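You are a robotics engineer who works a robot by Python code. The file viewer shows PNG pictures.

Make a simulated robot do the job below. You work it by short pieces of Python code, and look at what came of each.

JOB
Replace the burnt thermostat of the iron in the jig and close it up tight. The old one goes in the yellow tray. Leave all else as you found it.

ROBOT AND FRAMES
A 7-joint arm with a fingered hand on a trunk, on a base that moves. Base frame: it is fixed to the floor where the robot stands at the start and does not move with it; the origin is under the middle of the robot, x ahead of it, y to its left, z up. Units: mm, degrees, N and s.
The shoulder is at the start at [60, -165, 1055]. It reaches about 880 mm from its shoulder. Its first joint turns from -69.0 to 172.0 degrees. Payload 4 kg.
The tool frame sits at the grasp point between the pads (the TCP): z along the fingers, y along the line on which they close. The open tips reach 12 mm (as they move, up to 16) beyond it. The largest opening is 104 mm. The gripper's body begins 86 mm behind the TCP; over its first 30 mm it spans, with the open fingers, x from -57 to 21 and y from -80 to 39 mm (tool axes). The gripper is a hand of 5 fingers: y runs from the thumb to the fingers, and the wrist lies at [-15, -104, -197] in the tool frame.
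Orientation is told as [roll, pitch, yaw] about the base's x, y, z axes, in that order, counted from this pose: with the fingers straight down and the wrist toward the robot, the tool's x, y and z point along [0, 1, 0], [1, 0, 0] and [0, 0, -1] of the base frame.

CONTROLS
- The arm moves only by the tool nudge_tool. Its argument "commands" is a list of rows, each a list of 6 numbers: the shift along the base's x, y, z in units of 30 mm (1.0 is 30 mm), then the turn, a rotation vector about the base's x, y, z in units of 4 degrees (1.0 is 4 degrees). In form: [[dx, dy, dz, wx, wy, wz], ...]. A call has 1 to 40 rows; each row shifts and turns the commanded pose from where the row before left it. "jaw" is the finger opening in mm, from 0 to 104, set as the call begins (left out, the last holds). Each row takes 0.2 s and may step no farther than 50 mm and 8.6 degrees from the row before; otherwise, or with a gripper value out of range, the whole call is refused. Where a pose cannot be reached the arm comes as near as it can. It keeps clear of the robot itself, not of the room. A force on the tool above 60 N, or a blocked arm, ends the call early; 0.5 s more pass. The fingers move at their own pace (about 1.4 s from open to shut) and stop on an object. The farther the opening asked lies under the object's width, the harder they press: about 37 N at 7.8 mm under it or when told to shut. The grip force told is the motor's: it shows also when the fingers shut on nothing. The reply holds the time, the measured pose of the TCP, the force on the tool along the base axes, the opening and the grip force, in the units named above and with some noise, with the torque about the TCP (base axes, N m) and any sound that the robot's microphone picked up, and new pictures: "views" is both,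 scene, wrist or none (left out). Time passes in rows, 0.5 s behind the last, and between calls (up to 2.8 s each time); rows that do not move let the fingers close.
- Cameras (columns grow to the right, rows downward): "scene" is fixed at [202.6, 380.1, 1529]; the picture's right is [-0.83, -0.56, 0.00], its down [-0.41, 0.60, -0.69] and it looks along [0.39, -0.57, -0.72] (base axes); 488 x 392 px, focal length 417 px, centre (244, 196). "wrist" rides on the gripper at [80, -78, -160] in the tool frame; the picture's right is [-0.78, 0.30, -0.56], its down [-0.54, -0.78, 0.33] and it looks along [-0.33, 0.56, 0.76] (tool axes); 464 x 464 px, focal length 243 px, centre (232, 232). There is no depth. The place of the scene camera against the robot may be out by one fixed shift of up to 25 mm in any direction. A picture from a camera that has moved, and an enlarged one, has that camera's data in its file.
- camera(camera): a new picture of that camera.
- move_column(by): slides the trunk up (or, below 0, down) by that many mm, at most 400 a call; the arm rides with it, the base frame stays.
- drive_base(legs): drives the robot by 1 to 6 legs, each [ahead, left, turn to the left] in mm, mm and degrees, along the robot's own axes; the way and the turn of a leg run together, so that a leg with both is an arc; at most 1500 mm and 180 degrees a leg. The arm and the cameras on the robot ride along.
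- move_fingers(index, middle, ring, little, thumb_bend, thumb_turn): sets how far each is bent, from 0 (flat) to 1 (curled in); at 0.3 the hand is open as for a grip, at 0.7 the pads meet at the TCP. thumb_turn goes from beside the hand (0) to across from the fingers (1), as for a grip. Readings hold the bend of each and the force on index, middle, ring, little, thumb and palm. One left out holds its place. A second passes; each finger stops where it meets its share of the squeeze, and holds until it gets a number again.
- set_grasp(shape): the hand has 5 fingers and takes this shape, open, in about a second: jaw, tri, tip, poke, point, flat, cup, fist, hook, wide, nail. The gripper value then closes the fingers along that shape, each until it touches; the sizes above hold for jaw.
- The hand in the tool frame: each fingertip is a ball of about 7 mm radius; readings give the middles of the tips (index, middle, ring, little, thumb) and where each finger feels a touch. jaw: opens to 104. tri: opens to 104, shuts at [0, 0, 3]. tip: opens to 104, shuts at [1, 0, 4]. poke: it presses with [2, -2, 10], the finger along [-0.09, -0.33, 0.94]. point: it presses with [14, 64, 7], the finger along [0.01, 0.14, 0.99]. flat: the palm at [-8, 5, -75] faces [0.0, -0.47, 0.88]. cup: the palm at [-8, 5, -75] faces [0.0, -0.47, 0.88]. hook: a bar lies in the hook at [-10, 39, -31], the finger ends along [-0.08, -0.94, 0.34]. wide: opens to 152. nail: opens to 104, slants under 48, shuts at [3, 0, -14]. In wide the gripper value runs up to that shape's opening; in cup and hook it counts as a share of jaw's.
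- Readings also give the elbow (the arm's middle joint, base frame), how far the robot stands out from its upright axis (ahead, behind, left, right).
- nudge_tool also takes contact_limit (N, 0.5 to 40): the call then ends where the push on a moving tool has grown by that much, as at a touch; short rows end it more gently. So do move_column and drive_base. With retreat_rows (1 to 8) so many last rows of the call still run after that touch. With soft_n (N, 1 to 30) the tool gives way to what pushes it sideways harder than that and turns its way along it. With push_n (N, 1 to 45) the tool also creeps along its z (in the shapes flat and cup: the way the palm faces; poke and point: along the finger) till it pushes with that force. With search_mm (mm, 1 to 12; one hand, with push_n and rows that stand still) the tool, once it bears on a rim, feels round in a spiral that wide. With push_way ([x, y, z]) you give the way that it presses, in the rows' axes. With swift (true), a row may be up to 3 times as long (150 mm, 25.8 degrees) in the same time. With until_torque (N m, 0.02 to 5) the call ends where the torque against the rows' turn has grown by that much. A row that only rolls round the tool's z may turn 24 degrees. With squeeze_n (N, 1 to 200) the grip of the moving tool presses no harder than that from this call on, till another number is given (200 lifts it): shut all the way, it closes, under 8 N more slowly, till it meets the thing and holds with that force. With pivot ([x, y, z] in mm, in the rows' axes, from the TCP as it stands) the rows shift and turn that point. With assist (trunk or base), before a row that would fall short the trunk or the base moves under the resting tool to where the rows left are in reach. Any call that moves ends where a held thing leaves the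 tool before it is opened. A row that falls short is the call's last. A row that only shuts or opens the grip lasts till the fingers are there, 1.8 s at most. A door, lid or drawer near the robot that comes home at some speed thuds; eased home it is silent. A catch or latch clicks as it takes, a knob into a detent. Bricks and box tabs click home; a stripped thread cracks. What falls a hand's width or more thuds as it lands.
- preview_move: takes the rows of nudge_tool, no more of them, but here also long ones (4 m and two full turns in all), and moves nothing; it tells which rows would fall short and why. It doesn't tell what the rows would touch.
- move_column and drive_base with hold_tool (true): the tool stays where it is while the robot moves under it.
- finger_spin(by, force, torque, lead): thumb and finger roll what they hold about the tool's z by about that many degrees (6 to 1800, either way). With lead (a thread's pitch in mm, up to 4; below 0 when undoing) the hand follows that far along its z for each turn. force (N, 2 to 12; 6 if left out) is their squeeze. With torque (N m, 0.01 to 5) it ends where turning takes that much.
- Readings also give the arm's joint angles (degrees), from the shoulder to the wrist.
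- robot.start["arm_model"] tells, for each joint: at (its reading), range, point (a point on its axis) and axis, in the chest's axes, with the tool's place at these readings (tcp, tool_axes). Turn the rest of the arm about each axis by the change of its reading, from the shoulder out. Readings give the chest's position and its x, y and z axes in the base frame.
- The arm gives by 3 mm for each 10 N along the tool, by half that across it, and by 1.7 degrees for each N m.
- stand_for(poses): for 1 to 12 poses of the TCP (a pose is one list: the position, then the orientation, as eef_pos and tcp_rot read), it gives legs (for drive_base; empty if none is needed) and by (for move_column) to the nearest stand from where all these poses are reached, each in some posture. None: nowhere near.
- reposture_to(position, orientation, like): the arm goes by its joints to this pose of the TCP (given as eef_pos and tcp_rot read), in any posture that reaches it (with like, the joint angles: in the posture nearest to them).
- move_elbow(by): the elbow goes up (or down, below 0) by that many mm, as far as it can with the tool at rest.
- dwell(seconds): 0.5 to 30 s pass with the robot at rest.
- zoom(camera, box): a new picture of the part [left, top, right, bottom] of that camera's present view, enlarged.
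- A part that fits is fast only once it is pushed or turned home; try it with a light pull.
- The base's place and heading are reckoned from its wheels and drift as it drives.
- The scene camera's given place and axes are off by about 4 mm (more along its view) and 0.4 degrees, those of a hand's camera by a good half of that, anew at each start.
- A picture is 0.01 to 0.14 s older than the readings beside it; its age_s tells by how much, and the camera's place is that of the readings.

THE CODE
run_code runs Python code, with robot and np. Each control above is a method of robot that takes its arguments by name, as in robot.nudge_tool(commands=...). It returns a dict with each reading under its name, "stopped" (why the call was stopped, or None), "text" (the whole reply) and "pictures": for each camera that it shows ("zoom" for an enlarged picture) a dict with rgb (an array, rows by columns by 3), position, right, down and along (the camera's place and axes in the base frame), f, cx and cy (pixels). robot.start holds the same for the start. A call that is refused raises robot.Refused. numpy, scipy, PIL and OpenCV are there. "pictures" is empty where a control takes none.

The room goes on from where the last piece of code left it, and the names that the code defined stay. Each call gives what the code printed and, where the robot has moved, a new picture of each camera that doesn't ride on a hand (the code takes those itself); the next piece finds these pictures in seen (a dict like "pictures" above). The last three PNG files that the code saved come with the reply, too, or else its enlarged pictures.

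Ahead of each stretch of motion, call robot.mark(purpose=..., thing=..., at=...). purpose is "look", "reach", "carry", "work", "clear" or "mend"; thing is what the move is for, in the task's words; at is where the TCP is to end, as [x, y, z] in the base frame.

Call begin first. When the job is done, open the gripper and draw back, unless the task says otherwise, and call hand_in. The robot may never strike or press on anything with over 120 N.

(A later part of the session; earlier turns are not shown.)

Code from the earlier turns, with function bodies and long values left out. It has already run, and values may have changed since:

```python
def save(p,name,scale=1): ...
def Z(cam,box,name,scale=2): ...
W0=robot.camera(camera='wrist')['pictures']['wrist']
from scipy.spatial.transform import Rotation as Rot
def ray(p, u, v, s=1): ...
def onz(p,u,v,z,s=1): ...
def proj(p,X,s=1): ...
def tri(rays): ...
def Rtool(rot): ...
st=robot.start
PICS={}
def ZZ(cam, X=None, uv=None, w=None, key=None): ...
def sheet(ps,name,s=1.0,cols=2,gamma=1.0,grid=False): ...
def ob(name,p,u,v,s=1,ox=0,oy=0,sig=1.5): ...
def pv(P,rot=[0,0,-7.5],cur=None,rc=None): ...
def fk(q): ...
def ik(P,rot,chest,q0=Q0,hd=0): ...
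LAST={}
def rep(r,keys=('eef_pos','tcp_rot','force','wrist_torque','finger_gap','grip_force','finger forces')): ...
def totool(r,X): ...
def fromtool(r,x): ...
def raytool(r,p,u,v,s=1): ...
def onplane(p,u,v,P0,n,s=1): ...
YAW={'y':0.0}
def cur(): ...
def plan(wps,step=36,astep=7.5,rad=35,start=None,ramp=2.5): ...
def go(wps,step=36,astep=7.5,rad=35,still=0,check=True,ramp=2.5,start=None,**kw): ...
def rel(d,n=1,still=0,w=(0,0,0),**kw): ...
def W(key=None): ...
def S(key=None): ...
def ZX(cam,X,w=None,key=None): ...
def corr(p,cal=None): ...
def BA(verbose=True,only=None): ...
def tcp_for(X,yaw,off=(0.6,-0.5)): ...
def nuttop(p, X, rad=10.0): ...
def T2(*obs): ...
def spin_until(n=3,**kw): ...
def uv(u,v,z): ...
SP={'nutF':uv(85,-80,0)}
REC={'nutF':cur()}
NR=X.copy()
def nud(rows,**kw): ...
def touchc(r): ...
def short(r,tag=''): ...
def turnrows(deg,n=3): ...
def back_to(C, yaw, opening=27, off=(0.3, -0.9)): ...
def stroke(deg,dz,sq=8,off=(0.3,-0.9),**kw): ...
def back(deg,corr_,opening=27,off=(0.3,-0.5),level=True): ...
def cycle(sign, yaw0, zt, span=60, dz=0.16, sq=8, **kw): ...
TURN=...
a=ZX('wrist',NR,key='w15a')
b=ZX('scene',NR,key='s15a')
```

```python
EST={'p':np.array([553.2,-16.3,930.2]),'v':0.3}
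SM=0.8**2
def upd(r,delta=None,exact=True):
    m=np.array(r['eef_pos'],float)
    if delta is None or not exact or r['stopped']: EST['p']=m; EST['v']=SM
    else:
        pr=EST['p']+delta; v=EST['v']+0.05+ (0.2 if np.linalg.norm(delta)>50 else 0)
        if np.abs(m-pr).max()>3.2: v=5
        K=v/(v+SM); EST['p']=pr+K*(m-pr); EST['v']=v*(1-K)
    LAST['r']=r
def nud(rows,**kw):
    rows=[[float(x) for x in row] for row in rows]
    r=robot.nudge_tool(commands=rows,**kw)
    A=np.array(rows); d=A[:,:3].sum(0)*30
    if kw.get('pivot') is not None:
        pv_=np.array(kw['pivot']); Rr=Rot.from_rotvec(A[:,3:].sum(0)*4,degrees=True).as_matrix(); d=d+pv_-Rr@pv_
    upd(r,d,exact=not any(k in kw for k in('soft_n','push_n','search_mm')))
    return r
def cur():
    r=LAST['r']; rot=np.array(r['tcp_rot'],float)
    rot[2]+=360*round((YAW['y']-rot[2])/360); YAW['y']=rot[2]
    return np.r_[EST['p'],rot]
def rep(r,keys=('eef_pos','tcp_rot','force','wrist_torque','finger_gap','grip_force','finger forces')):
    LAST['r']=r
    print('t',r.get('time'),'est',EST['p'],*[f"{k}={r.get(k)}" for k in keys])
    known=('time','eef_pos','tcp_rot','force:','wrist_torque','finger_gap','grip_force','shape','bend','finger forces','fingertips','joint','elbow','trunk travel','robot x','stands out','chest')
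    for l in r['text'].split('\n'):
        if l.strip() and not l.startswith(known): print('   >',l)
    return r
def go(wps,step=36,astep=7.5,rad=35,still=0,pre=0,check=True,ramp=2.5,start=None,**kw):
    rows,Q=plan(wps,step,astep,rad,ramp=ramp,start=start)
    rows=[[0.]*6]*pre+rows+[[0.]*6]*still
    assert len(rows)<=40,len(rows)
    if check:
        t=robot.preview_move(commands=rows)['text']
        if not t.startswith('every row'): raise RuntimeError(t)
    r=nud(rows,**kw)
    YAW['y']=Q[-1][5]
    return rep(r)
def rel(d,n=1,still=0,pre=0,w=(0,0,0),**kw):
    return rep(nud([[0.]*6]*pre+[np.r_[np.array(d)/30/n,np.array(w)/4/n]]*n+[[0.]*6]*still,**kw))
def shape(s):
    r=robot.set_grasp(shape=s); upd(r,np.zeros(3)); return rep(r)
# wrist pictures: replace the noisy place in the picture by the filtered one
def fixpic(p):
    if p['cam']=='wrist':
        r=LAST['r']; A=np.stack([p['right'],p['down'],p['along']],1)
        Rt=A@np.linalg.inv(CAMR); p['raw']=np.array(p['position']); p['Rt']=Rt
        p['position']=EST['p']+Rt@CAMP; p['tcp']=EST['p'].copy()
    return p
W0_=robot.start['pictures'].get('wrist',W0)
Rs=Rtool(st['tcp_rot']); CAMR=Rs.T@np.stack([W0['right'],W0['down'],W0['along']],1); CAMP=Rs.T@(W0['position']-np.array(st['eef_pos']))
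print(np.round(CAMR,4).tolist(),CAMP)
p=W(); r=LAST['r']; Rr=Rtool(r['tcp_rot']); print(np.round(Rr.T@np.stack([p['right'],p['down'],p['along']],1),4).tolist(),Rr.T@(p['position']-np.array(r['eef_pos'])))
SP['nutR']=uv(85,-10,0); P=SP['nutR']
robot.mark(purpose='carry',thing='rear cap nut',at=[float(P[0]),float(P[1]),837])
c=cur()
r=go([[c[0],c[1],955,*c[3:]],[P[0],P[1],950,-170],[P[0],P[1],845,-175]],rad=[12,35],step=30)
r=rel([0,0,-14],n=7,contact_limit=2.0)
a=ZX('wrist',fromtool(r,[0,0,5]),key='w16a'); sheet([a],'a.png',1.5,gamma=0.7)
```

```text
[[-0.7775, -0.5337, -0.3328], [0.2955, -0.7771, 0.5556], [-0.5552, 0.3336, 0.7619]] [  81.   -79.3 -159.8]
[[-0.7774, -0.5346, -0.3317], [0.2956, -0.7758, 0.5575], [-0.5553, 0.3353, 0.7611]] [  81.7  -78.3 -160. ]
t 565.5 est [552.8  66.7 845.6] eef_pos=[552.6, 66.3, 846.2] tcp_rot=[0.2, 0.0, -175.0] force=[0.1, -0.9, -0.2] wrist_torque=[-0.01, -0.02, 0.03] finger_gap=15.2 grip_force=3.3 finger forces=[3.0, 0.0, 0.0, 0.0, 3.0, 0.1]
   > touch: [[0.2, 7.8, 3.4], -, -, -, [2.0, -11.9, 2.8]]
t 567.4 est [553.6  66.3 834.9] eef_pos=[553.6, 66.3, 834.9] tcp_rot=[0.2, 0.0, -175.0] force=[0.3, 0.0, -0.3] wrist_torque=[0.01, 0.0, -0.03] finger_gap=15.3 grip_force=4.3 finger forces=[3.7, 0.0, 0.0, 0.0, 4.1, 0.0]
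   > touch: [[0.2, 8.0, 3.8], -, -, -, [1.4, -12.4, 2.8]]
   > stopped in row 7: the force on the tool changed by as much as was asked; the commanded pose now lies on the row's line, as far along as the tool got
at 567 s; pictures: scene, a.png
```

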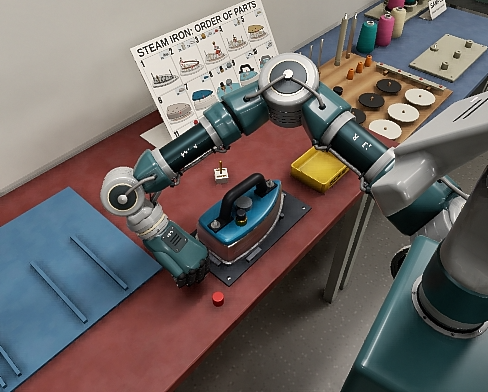

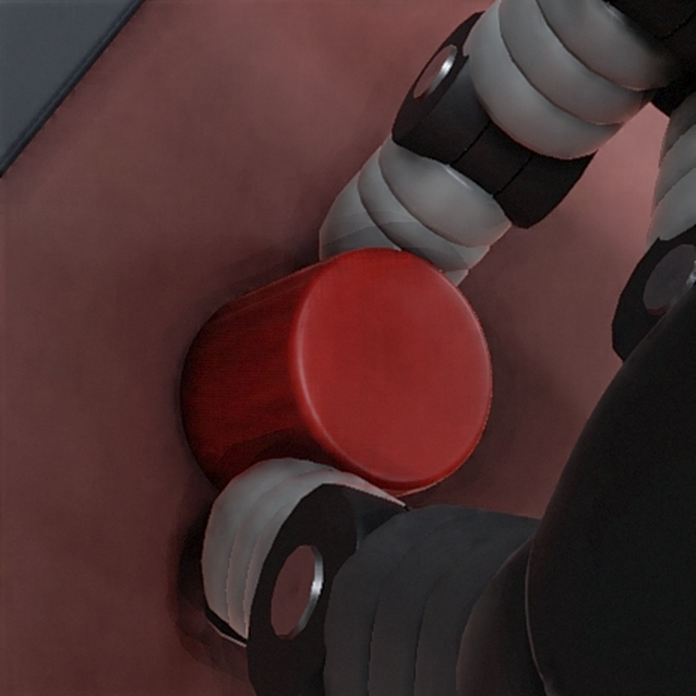

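```python
REC['nutR']=cur()
robot.mark(purpose='clear',thing='rear cap nut',at=[553,66,870])
r=rel([0,0,0],n=2,jaw=40)
studF=np.array([533.0,-173.8,915.5]); studR=np.array([555.5,-17.0,915.5])
Hc=(studF+studR)/2
robot.mark(purpose='reach',thing='handle',at=[float(Hc[0]),float(Hc[1]),952])
c=cur()
r=go([[c[0],c[1],890,-172],[560,55,1000,-110],[Hc[0],Hc[1]+15,1010,-14],[Hc[0],Hc[1],995,-8.2]],rad=[20,45,15],astep=8.2)
r=shape('tri'); print(r['fingertips'])
save(W('w17'),'a.png',2)
a=ZX('wrist',studR,key='w17a');b=ZX('wrist',studF,key='w17b');c=ZX('scene',studR,key='s17a');d=ZX('scene',studF,key='s17b')
sheet([a,b,c,d],'b.png',1.25,gamma=0.8)
```

```text
t 569.2 est [553.5  66.3 834.9] eef_pos=[553.5, 66.3, 834.9] tcp_rot=[0.2, 0.0, -175.0] force=[-0.4, -0.8, -1.1] wrist_torque=[-0.02, 0.0, -0.01] finger_gap=38.0 grip_force=0.1 finger forces=[0.1, 0.1, 0.0, 0.0, 0.1, 0.0]
   > mean force: [0.09, 0.03, 0.02]
t 574.6 est [543.4 -95.2 995.3] eef_pos=[542.5, -94.9, 995.6] tcp_rot=[0.2, 0.1, -8.7] force=[-0.5, -0.2, -0.3] wrist_torque=[-0.01, 0.0, 0.02] finger_gap=38.0 grip_force=0.0 finger forces=[0.1, 0.0, 0.1, 0.0, 0.0, 0.0]
t 575.5 est [543.1 -95.2 995.5] eef_pos=[542.5, -95.2, 995.8] tcp_rot=[0.2, 0.1, -8.7] force=[0.1, -0.2, -0.2] wrist_torque=[0.01, 0.03, -0.03] finger_gap=95.6 grip_force=0.0 finger forces=[0.0, 0.0, 0.0, 0.1, 0.0, 0.0]
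[[7.5, 57.8, 3.0], [-8.6, 53.7, 5.2], [-25.6, -7.3, -56.1], [-37.2, -7.9, -61.8], [-0.4, -58.8, 2.6]]
at 577 s; pictures: scene, a.png, b.png
```

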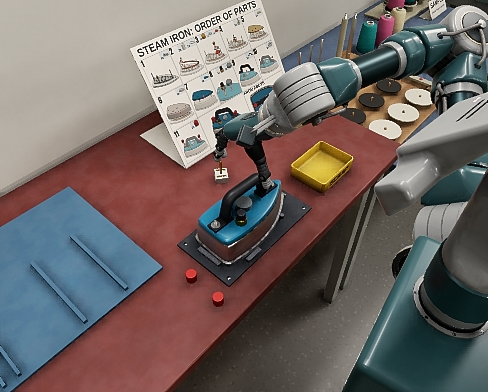

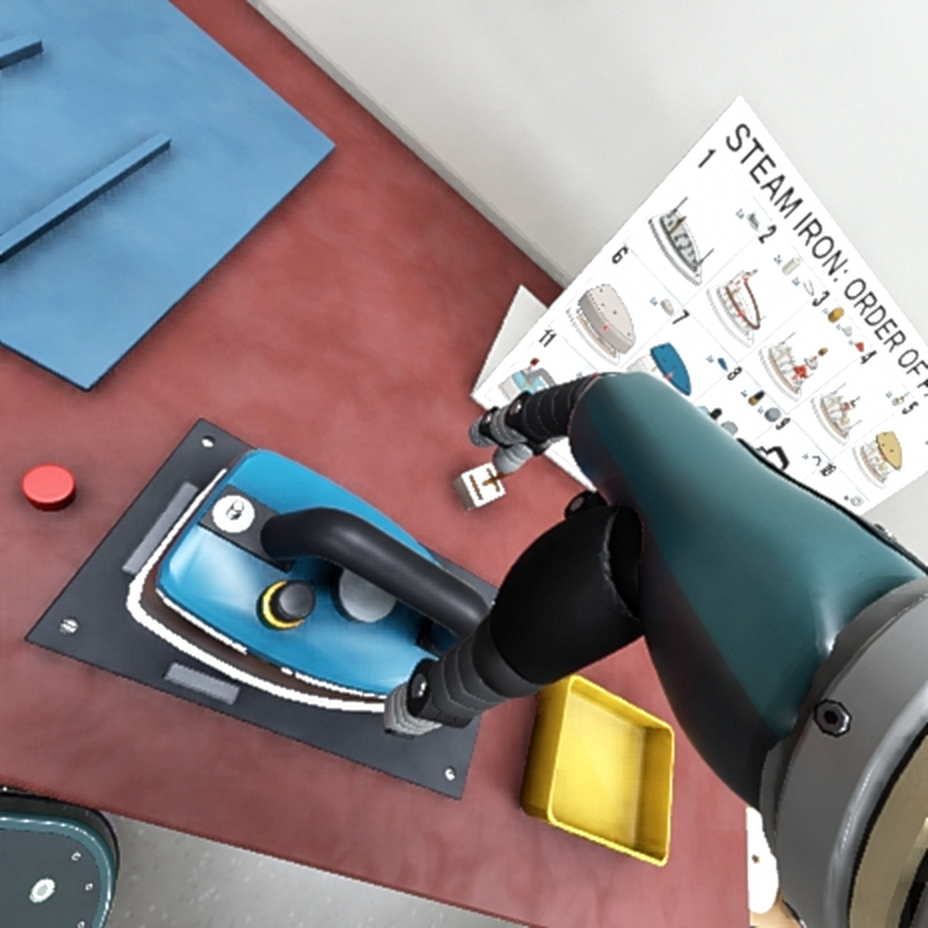

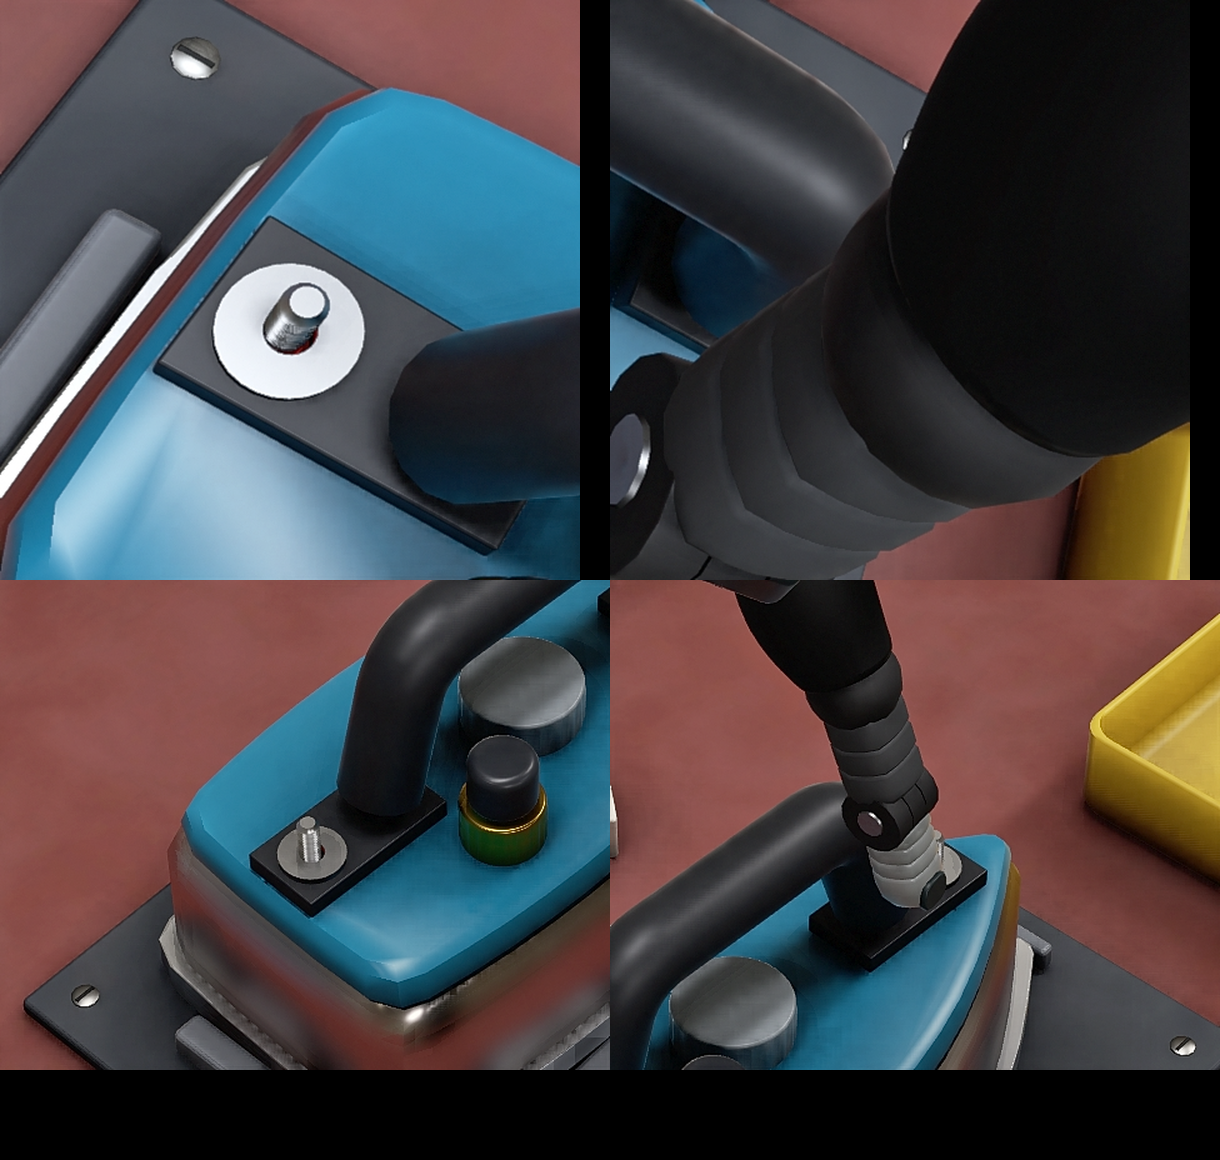

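```python
def sz(key,u,v,z,s=1.25,ox=0,oy=0): return onz(corr(PICS[key]),u-ox,v-oy,z,s)
studR=sz('s17a',307,823,915.5,oy=580); print(studR, sz('w17a',308,301,915.5), T2(('s17a',307,823,1.25,0,580),('w17a',308,301,1.25)))
print('foot corners',sz('s17a',312,906,902,oy=580),sz('s17a',250,856,902,oy=580),sz('s17b',987,873,902,ox=610,oy=580),sz('s17b',870,959,902,ox=610,oy=580),sz('s17b',810,915,902,ox=610,oy=580),sz('s17a',447,801,902,oy=580))
print('before',sz('s10b',955,262,902,ox=610),sz('s10b',848,351,902,ox=610),sz('s10b',905,223,915.5,ox=610))
```

```text
[555.5 -17.9 915.5] [555.  -19.4 915.5] (array([556.2, -19.4, 913.2]), [0.48, 0.48])
foot corners [545.2  -5.2 902. ] [568.4  -9.5 902. ] [ 512.7 -180.8  902. ] [ 522.2 -133.9  902. ] [ 545.1 -138.9  902. ] [536.9 -53.3 902. ]
before [ 519.8 -180.5  902. ] [ 526.2 -134.1  902. ] [ 533.  -173.9  915.5]
at 577 s; pictures: none, as the robot has not moved
```

```python
YI=-10.5
studF=studR+157.8*np.array([np.sin(np.radians(YI)),-np.cos(np.radians(YI)),0]); print(studF)
Hc=(studF+studR)/2
P=tcp_for([Hc[0],Hc[1],952.5],YI,off=(0,-0.5))
r=go([[P[0],P[1],975,YI],[*P,YI]],step=14,rad=8,jaw=46,contact_limit=5)
print(r['fingertips'])
r=rel([0,0,0],n=3,jaw=0,squeeze_n=12); print(r['fingertips'])
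a=ZX('wrist',studR,key='w18a');b=ZX('wrist',fromtool(r,[0,0,0]),key='w18b');c=ZX('scene',studR,key='s18a');d=ZX('scene',Hc+[0,-30,20],key='s18b')
sheet([a,b,c,d],'b.png',1.25,gamma=0.8)
```

```text
[ 526.7 -173.   915.5]
t 581.1 est [541.9 -95.6 952.5] eef_pos=[542.5, -95.6, 952.5] tcp_rot=[0.0, 0.0, -10.0] force=[-0.6, 0.5, 0.0] wrist_torque=[0.01, 0.0, -0.01] finger_gap=45.7 grip_force=0.2 finger forces=[0.1, 0.0, 0.0, 0.0, 0.0, 0.1]
[[8.5, 29.2, 4.2], [-9.2, 30.2, 3.2], [-25.8, -6.5, -54.8], [-36.2, -8.4, -61.8], [0.3, -31.5, 3.3]]
t 583.0 est [542.1 -95.5 952.4] eef_pos=[542.8, -95.2, 952.0] tcp_rot=[0.0, 0.0, -10.0] force=[0.2, 0.5, 0.6] wrist_torque=[-0.01, 0.02, -0.03] finger_gap=16.1 grip_force=11.8 finger forces=[7.3, 4.2, 0.1, 0.0, 11.3, 0.1]
   > mean force: [0.28, 0.12, 0.22]
   > touch: [[8.5, 9.7, 3.6], [-9.7, 8.7, 3.5], -, -, [-0.1, -14.3, 1.5]]
[[8.8, 13.1, 4.7], [-9.0, 13.6, 3.8], [-25.3, -7.8, -61.7], [-35.6, -8.1, -66.2], [-0.1, -19.1, 3.2]]
at 583 s; pictures: scene, b.png
```

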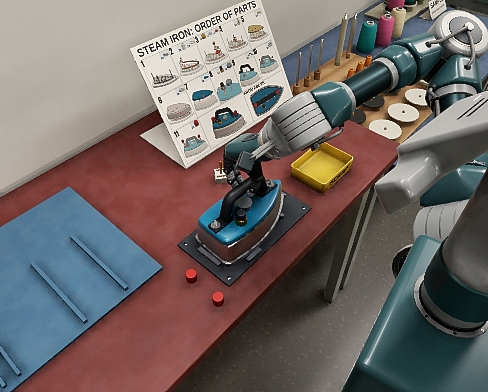

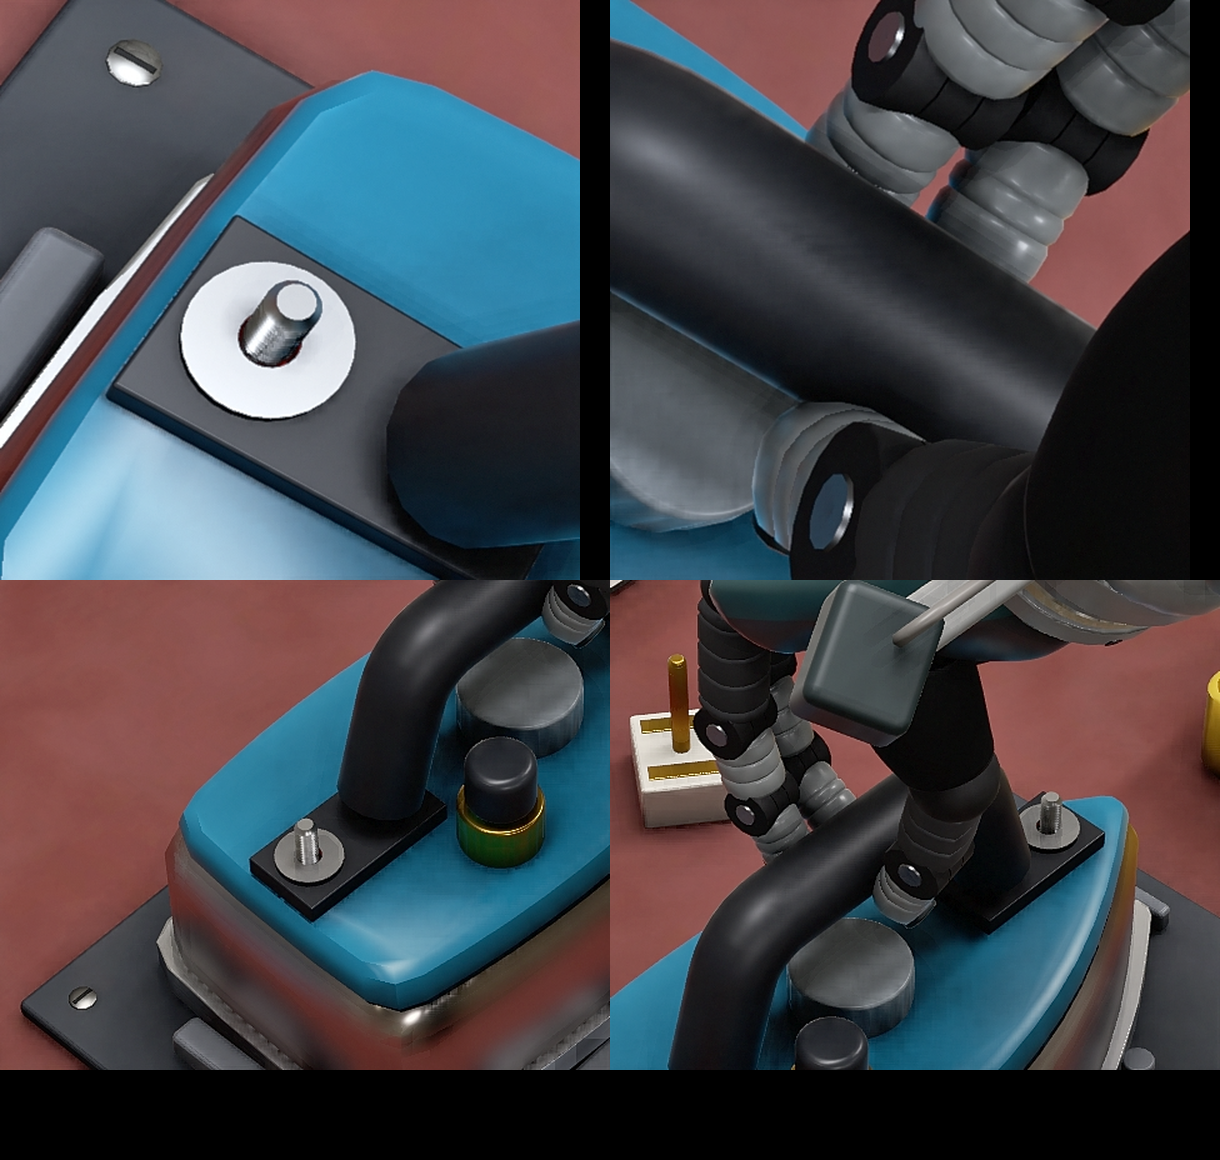

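```python
REC['handle_iron']=cur(); print(sz('s18b',1050,796,915.5,ox=610,oy=580))
SP['handle']=uv(-68,150,0)
robot.mark(purpose='carry',thing='handle with its washers',at=[float(SP['handle'][0]),float(SP['handle'][1]),876])
r=rel([0,0,26],n=8,contact_limit=5)
a=ZX('wrist',studR+[0,0,10],key='w19a');b=ZX('wrist',fromtool(r,[0,0,0]),key='w19b');c=ZX('scene',studR,key='s19a');d=ZX('scene',studF+[0,20,0],key='s19b')
sheet([a,b,c,d],'b.png',1.25,gamma=0.8)
```

```text
[ 527.  -173.3  915.5]
t 585.0 est [542.1 -95.3 978. ] eef_pos=[541.9, -94.8, 977.0] tcp_rot=[0.1, 0.0, -10.0] force=[-0.5, 0.2, -1.4] wrist_torque=[0.0, -0.01, 0.04] finger_gap=16.4 grip_force=11.8 finger forces=[7.0, 4.5, 0.0, 0.0, 11.5, 0.0]
   > touch: [[8.6, 8.1, 2.8], [-9.7, 7.9, 3.0], -, -, [-0.5, -13.6, 1.4]]
at 585 s; pictures: scene, b.png
```

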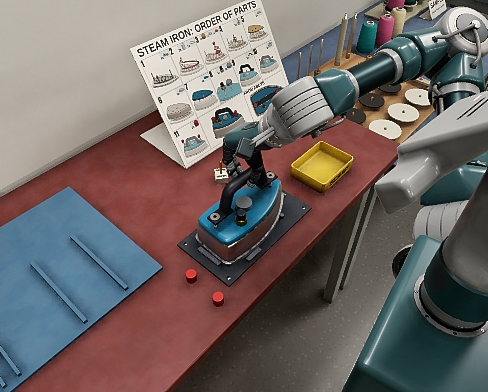

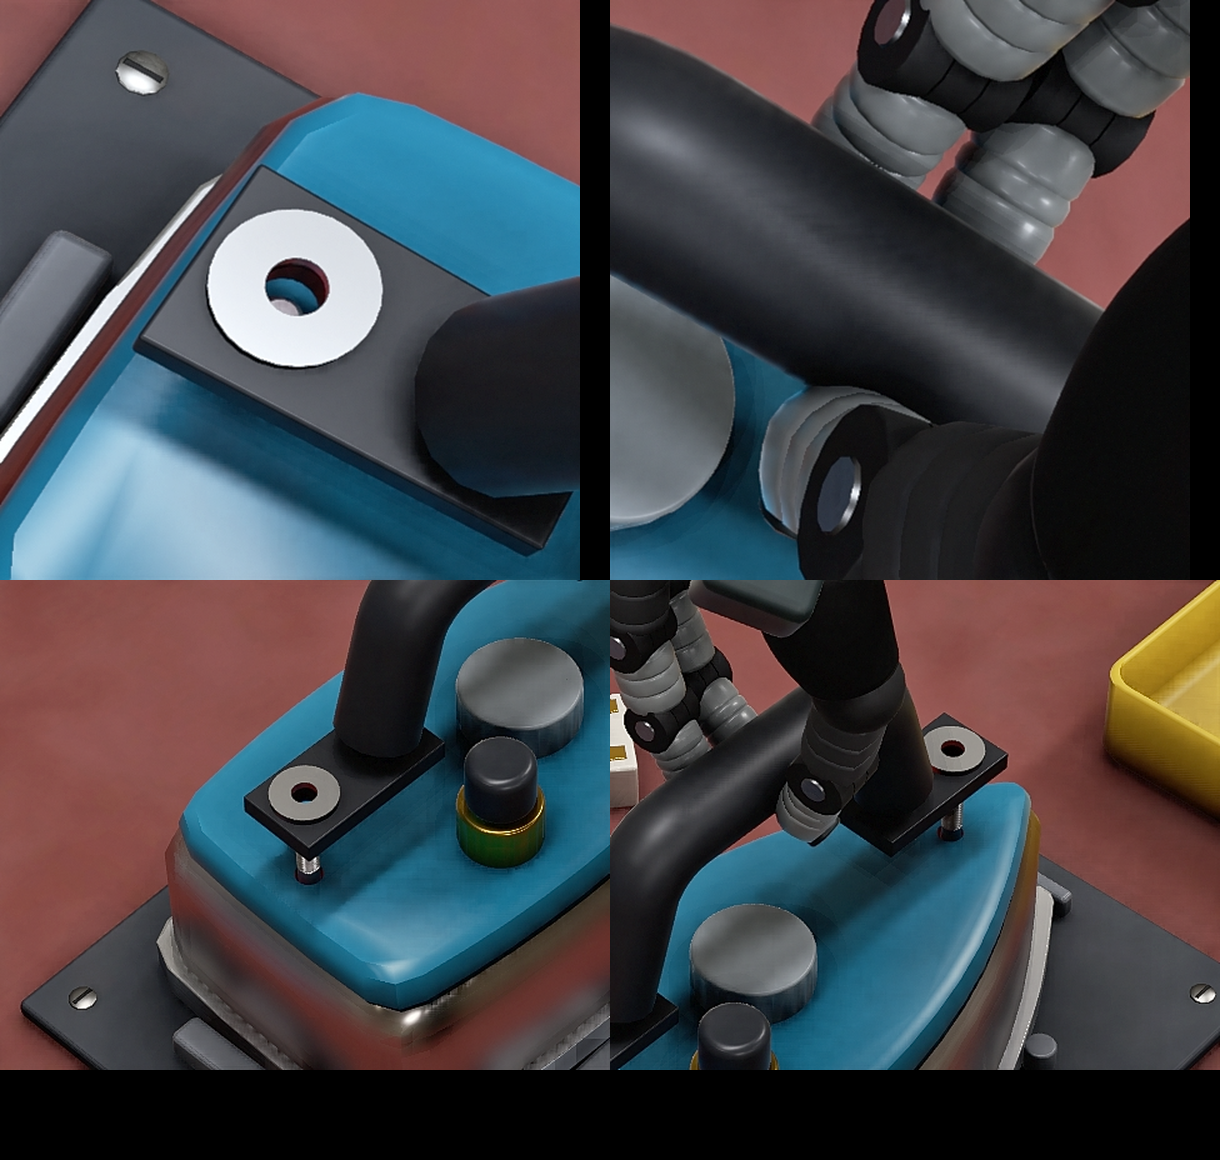

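```python
SP['handle']=uv(3,188,0); P=SP['handle']; print(P)
robot.mark(purpose='carry',thing='handle with its washers',at=[float(P[0]),float(P[1]),875])
c=cur()
r=go([[c[0],c[1],998,c[5]],[680,-55,990,c[5]],[P[0],P[1],940,c[5]],[P[0],P[1],884,c[5]]],rad=[15,50,30],step=24,ramp=4)
r=rel([0,0,-14],n=8,contact_limit=2.5)
c=cur(); Hr=c[:3]+79*np.array([0.18,0.98,0])-[0,0,50]; Hf=c[:3]-79*np.array([0.18,0.98,0])-[0,0,50]
a=ZX('wrist',Hr,key='w20a');b=ZX('wrist',fromtool(r,[0,0,0]),key='w20b');c=ZX('scene',Hr,key='s20a');d=ZX('scene',Hf,key='s20b')
sheet([a,b,c,d],'b.png',1.25,gamma=0.8)
```

```text
[738.1 -41.1   0. ]
t 588.6 est [737.9 -41.  883.9] eef_pos=[737.7, -40.7, 883.8] tcp_rot=[0.0, -0.1, -10.2] force=[-0.1, 0.1, -0.1] wrist_torque=[0.02, 0.01, 0.0] finger_gap=16.4 grip_force=11.7 finger forces=[7.0, 4.3, 0.2, 0.0, 11.2, 0.0]
   > touch: [[9.1, 8.2, 2.6], [-8.9, 9.3, 3.6], -, -, [0.4, -13.7, 2.0]]
t 590.5 est [737.4 -42.7 876. ] eef_pos=[737.4, -42.7, 876.0] tcp_rot=[0.0, 0.0, -10.2] force=[0.0, 1.1, -0.1] wrist_torque=[0.0, 0.03, -0.01] finger_gap=16.5 grip_force=11.7 finger forces=[7.2, 4.6, 0.1, 0.0, 11.6, 0.0]
   > touch: [[8.9, 7.8, 3.5], [-9.0, 8.9, 3.2], -, -, [0.0, -13.1, 2.2]]
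   > stopped in row 7: the force on the tool changed by as much as was asked; the commanded pose now lies on the row's line, as far along as the tool got
at 591 s; pictures: scene, b.png
```

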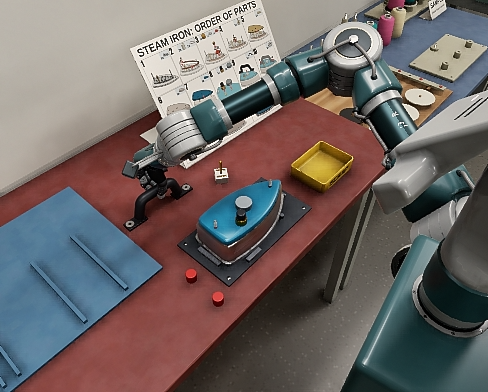

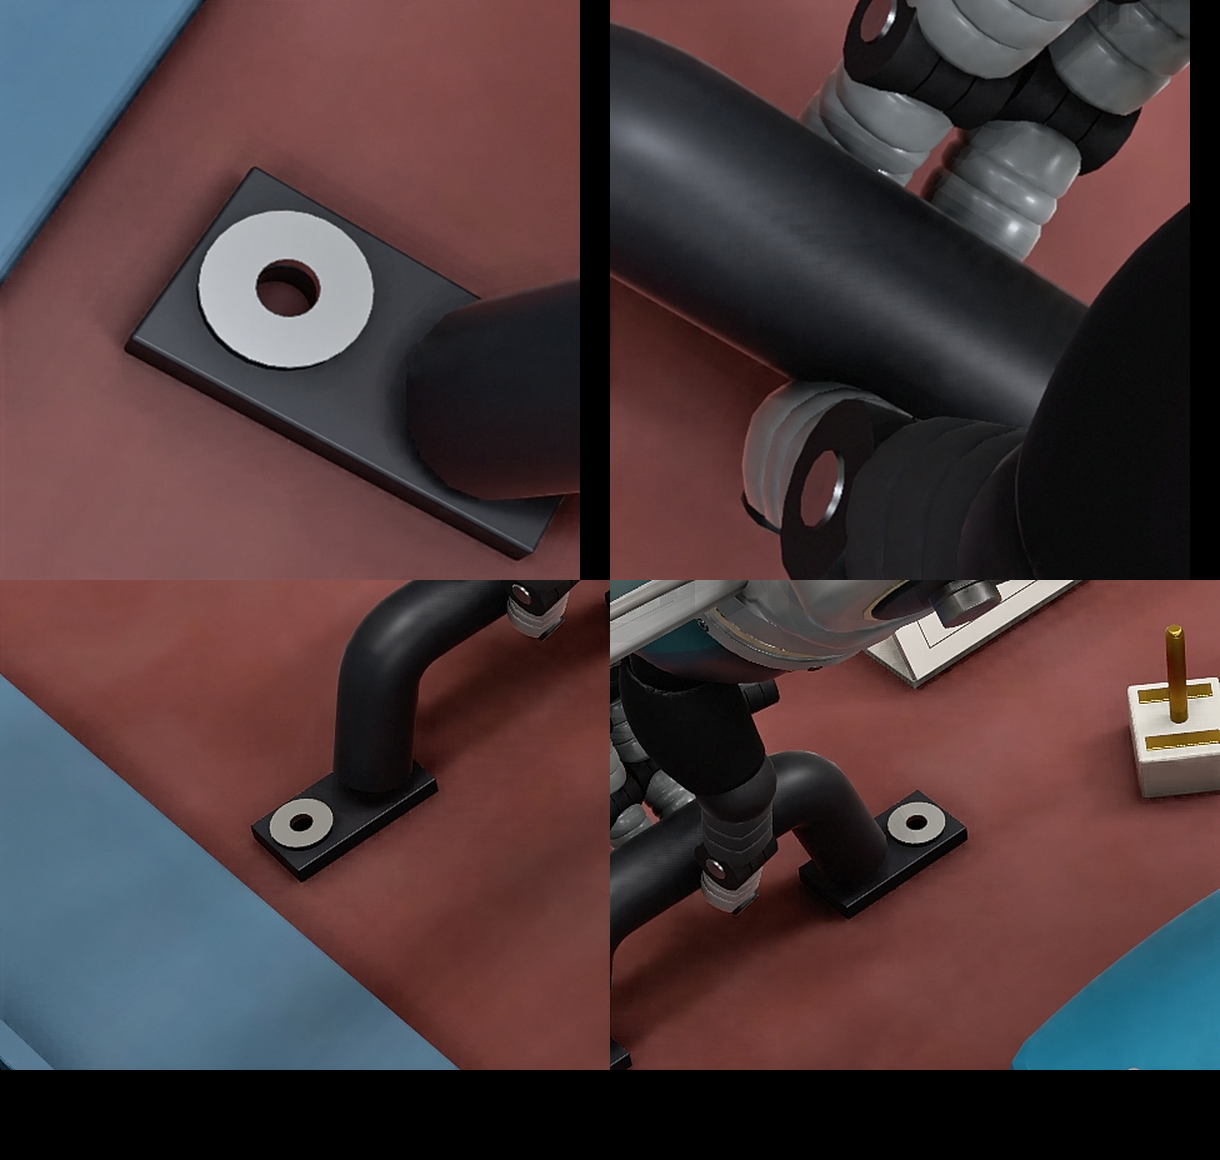

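```python
REC['handle']=cur()
a=ZX('scene',studR+[-10,-15,-15],key='s21a');b=ZX('scene',studF+[0,25,-15],key='s21b');c=ZX('scene',[535,-85,905],key='s21c')
sheet([a],'a.png',2.5,gamma=0.8);sheet([b],'b.png',2.5,gamma=0.8);sheet([c],'c.png',2.5,gamma=0.8)
```

```text
at 591 s; pictures: a.png, b.png, c.png
```

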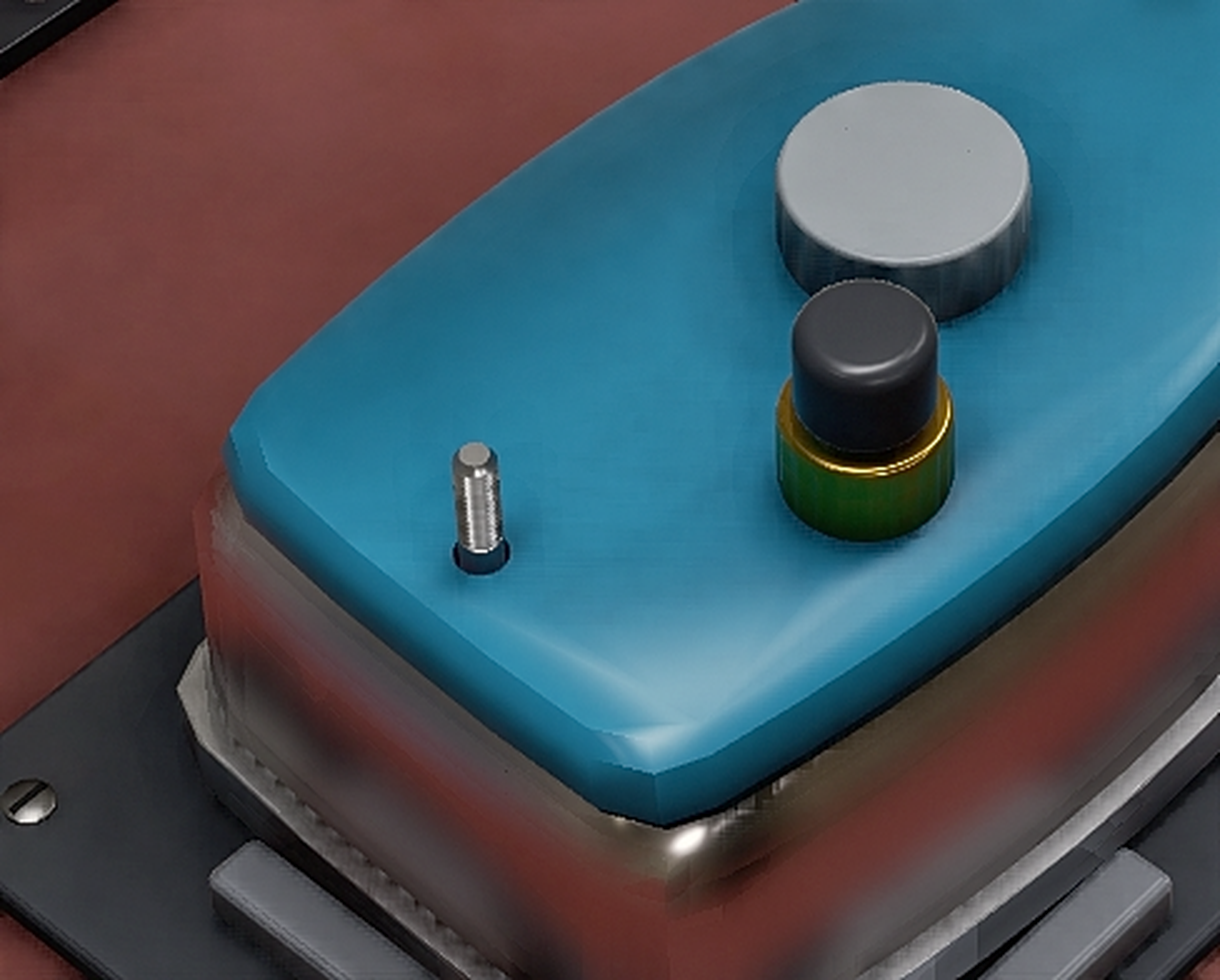

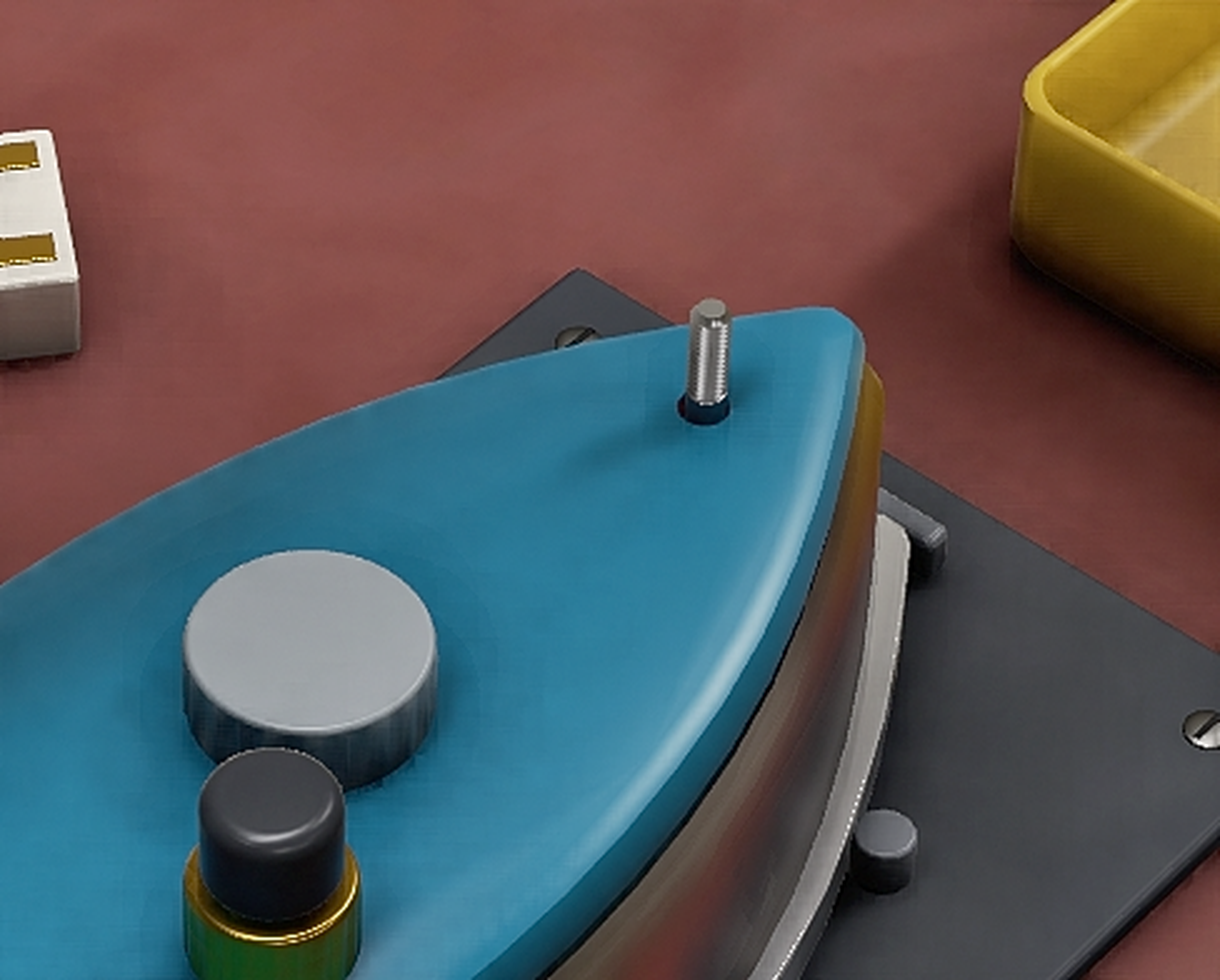

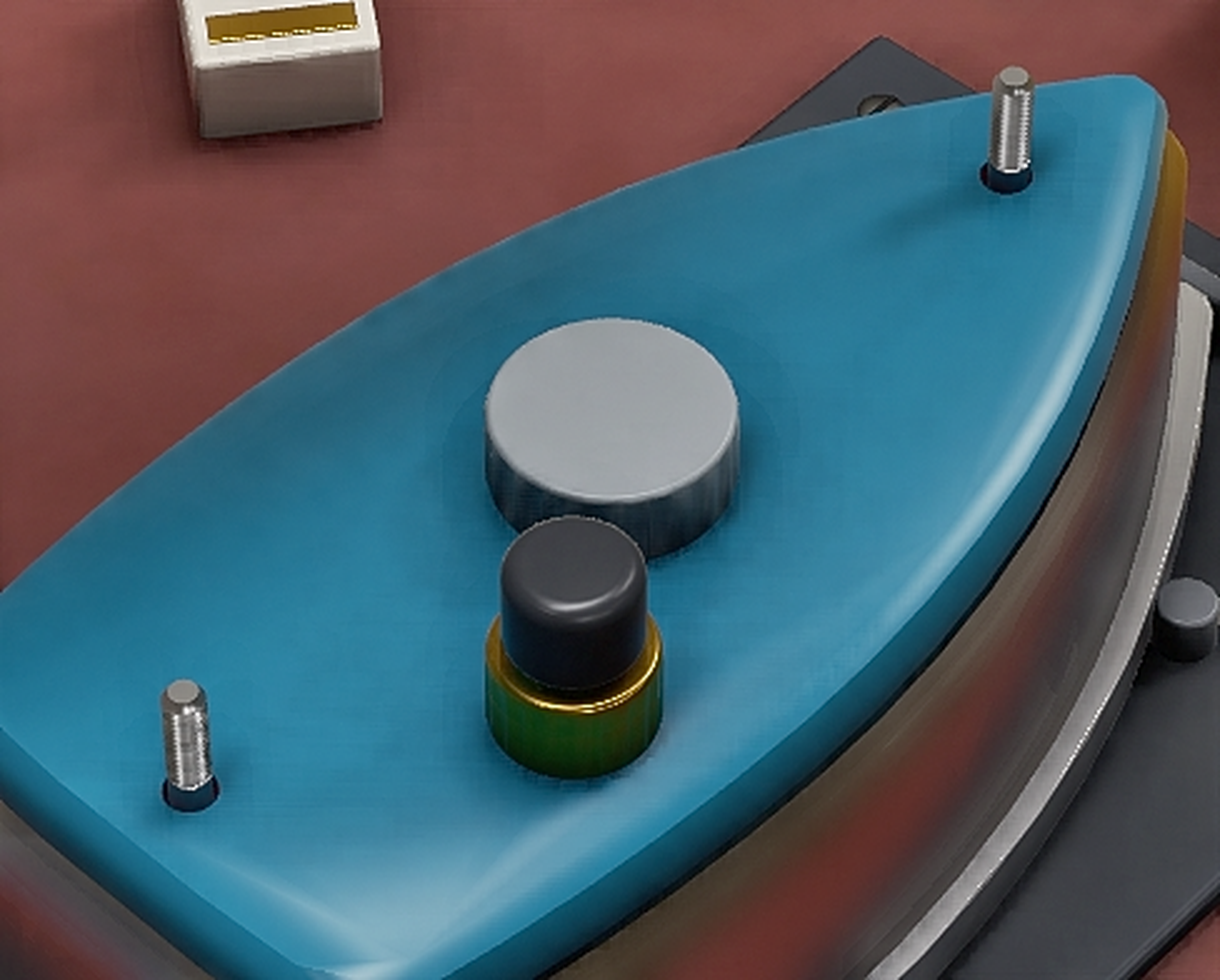

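```python
def zon(key,u,v,xy,s=1.25,ox=0,oy=0):
    o,d=ray(corr(PICS[key]),u-ox,v-oy,s); t=((np.array(xy[:2])-o[:2])@d[:2])/(d[:2]@d[:2]); return o+t*d
studR=sz('s21a',475,455,915.5,2.5); studF=sz('s21b',710,309,915.5,2.5); print(studR,studF,np.linalg.norm(studF-studR))
def frame():
    global IA,IL,YI
    IA=(studF-studR)*[1,1,0]; IA/=np.linalg.norm(IA); IL=np.array([-IA[1],IA[0],0]); YI=np.degrees(np.arctan2(IL[1],IL[0]))
frame(); print(YI,IA,IL)
def loc(X): return np.array([(X-studR)@IA,(X-studR)@IL,X[2]])
def iron(s,l,z): return studR*[1,1,0]+IA*s+IL*l+[0,0,z]
print('cover top',zon('s21a',482,554,studR,2.5),zon('s21b',704,406,studF,2.5))
D=onplane(corr(PICS['s21a']),903,174,studR,IL,2.5); print('dial top',D,loc(D))
B=sz('s21a',865,333,925,2.5); print('btn',B,loc(B),'collar top',zon('s21a',866,413,B,2.5),'bottom',zon('s21a',866,476,B,2.5))
print('dial bottom',zon('s21c',613,465,D,2.5))
for n,(k,u,v,z) in {'cornerNearTop':('s21a',655,772,894),'cornerFarTop':('s21a',231,430,894),'n2':('s21a',727,757,894),'n3':('s21a',900,648,894),'n4':('s21a',1100,482,894),'n5':('s21c',900,700,894),'n6':('s21c',1060,440,894),'nose':('s21c',1160,95,894),'far1':('s21a',400,258,894),'far2':('s21a',600,113,894),'far3':('s21c',400,290,894),'far4':('s21c',620,188,894),'far5':('s21c',850,117,894)}.items():
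    print(n,loc(sz(k,u,v,z,2.5)))
X=sz('s21a',655,772,894,2.5); print('corner bottom',zon('s21a',660,826,X,2.5))
```

```text
[555.2 -18.  915.5] [ 526.6 -173.2  915.5] 157.7657744283219
-10.478826944619467 [-0.2 -1.   0. ] [ 1.  -0.2  0. ]
cover top [555.3 -18.  895.7] [ 526.5 -173.2  896.3]
dial top [541.1 -94.6 908.3] [ 77.8  -0.  908.3]
btn [520.9 -56.1 925. ] [ 43.6 -26.8 925. ] collar top [520.9 -56.1 909.3] bottom [520.9 -56.  896.7]
dial bottom [541.  -94.6 897.5]
cornerNearTop [ -8.  -40.5 894. ]
cornerFarTop [ -8.1  40.4 894. ]
n2 [ -0.  -45.3 894. ]
n3 [ 27.8 -48.6 894. ]
n4 [ 66.  -47.9 894. ]
n5 [ 76.8 -54.2 894. ]
n6 [126.4 -38.3 894. ]
nose [187.1  -3.6 894. ]
far1 [ 28.3  47.1 894. ]
far2 [ 66.   47.4 894. ]
far3 [ 82.9  46.7 894. ]
far4 [118.9  38.8 894. ]
far5 [152.4  25.3 894. ]
corner bottom [516.6  -3.  882.7]
at 591 s; pictures: none, as the robot has not moved
```

```python
robot.mark(purpose='clear',thing='handle',at=[738,-42,905])
r=rel([0,0,0],n=2,jaw=44)
BT=iron(43.6,-26.8,925)
robot.mark(purpose='reach',thing='steam button',at=[float(BT[0]),float(BT[1]),920])
c=cur(); P=tcp_for([BT[0],BT[1],920.0],YI)
r=go([[c[0],c[1],935,c[5]],[620,-50,975,YI],[P[0],P[1],975,YI],[P[0],P[1],955,YI]],rad=[20,40,15])
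r=shape('tip')
r=go([[*P,YI]],step=12,jaw=36,contact_limit=5)
a=ZX('wrist',BT,key='w22a');b=ZX('scene',BT,key='s22a');c=ZX('scene',Hr,key='s22b');d=ZX('scene',Hf,key='s22c')
sheet([a,b,c,d],'a.png',1.25,gamma=0.8)
```

```text
t 592.3 est [737.2 -42.5 875.7] eef_pos=[737.0, -42.4, 875.5] tcp_rot=[0.0, 0.0, -10.2] force=[-0.1, 0.7, -0.2] wrist_torque=[-0.01, -0.01, -0.02] finger_gap=42.3 grip_force=0.0 finger forces=[0.0, 0.0, 0.0, 0.0, 0.0, 0.1]
   > mean force: [0.1, 0.03, 0.31]
t 594.9 est [521.8 -55.9 955.4] eef_pos=[522.3, -55.1, 955.8] tcp_rot=[0.0, -0.1, -10.2] force=[0.9, 0.2, -0.4] wrist_torque=[-0.01, -0.03, 0.0] finger_gap=42.3 grip_force=0.0 finger forces=[0.0, 0.1, 0.0, 0.0, 0.0, 0.0]
t 595.8 est [522.  -55.7 955.6] eef_pos=[522.3, -55.2, 956.1] tcp_rot=[0.0, -0.1, -10.2] force=[-0.3, -0.3, -0.9] wrist_torque=[0.02, 0.01, 0.0] finger_gap=91.3 grip_force=0.1 finger forces=[0.0, 0.1, 0.0, 0.1, 0.1, 0.0]
t 597.9 est [521.8 -56.6 919.4] eef_pos=[523.0, -56.5, 918.0] tcp_rot=[0.1, 0.2, -10.8] force=[0.1, 0.4, 0.7] wrist_torque=[0.01, -0.01, 0.02] finger_gap=34.5 grip_force=0.1 finger forces=[0.0, 0.0, 0.1, 0.0, 0.0, 0.0]
at 598 s; pictures: scene, a.png
```

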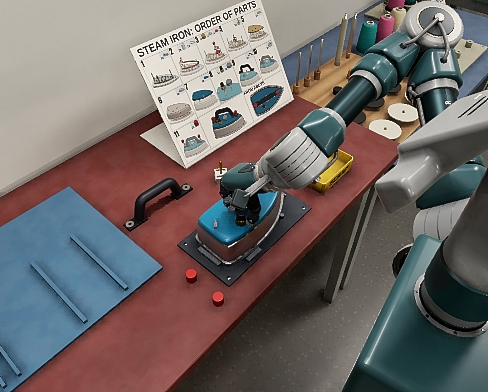

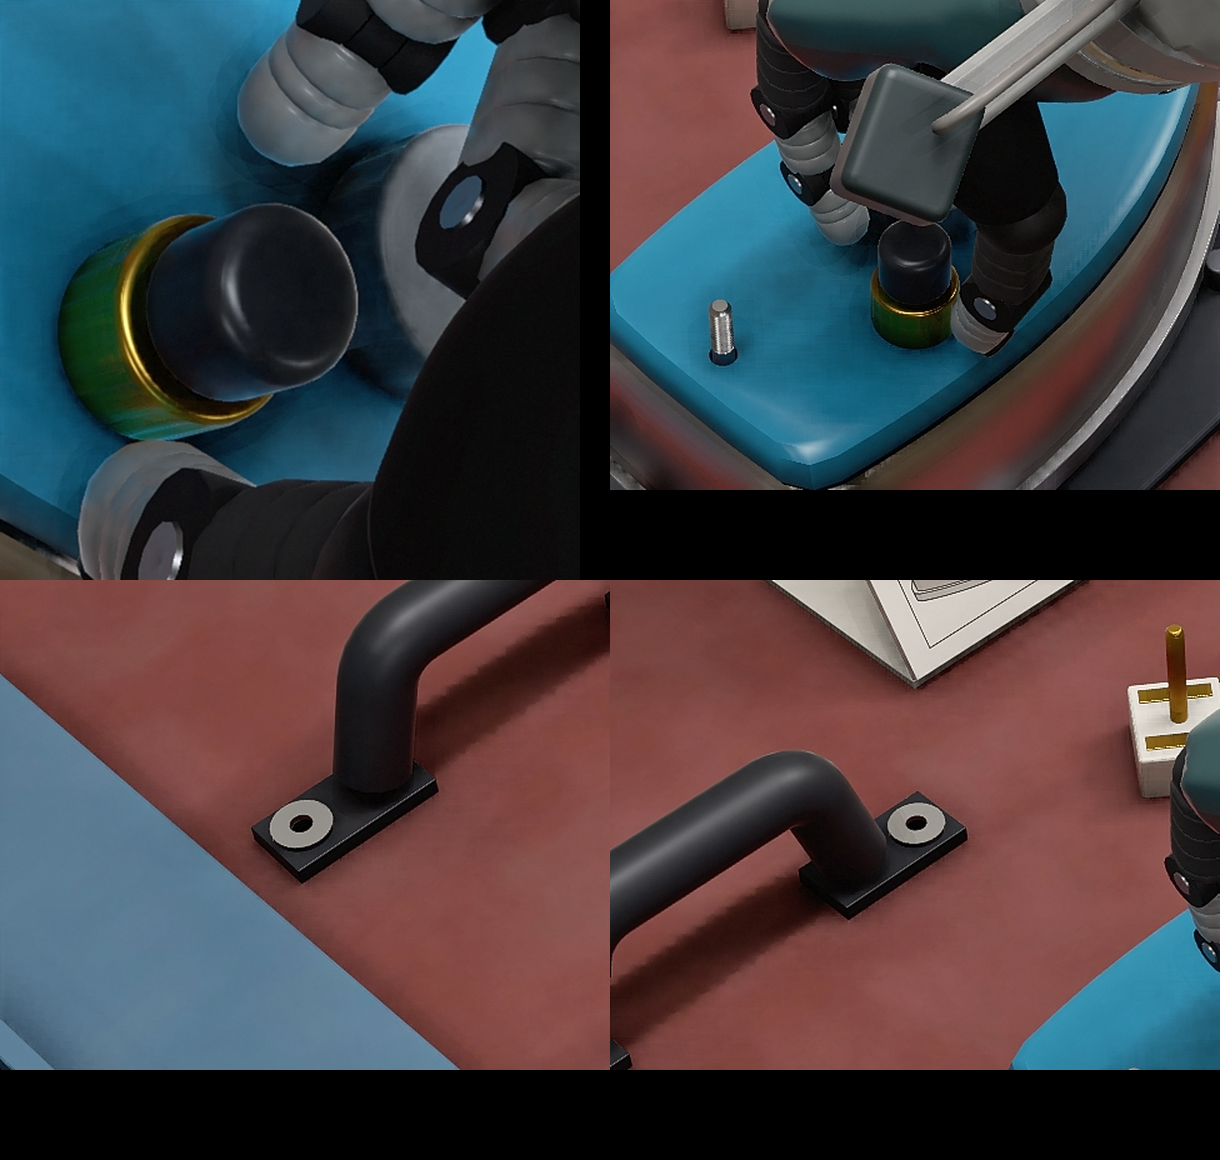

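```python
r=rel([0,0,0],n=2,jaw=0,squeeze_n=14)
REC['btn_iron']=cur()
robot.mark(purpose='work',thing='steam button: light pull',at=[521.5,-56.5,930])
r=rel([0,0,8],n=8,contact_limit=5.5)
a=ZX('wrist',BT,key='w23a');b=ZX('scene',BT,key='s23a')
sheet([a,b],'a.png',1.25,gamma=0.8)
```

```text
t 599.4 est [522.1 -56.6 919.1] eef_pos=[522.9, -56.4, 918.5] tcp_rot=[0.1, 0.1, -10.8] force=[-0.2, 0.9, 0.5] wrist_torque=[0.03, -0.01, -0.01] finger_gap=13.0 grip_force=5.0 finger forces=[5.5, 0.0, 0.0, 0.1, 5.2, 0.0]
   > mean force: [0.12, 0.04, 0.35]
   > touch: [[0.6, 9.6, 5.8], -, -, -, [0.2, -10.8, 4.7]]
t 600.9 est [521.2 -57.6 919.4] eef_pos=[521.2, -57.6, 919.4] tcp_rot=[0.1, 0.1, -10.9] force=[-0.8, -0.8, -1.8] wrist_torque=[-0.04, -0.11, -0.06] finger_gap=11.6 grip_force=13.7 finger forces=[12.4, 0.0, 0.0, 0.1, 13.0, 0.0]
   > touch: [[3.1, 8.2, 4.9], -, -, -, [1.7, -11.3, 2.9]]
   > stopped in row 5: the force on the tool changed by as much as was asked; the commanded pose now lies on the row's line, as far along as the tool got
at 601 s; pictures: scene, a.png
```

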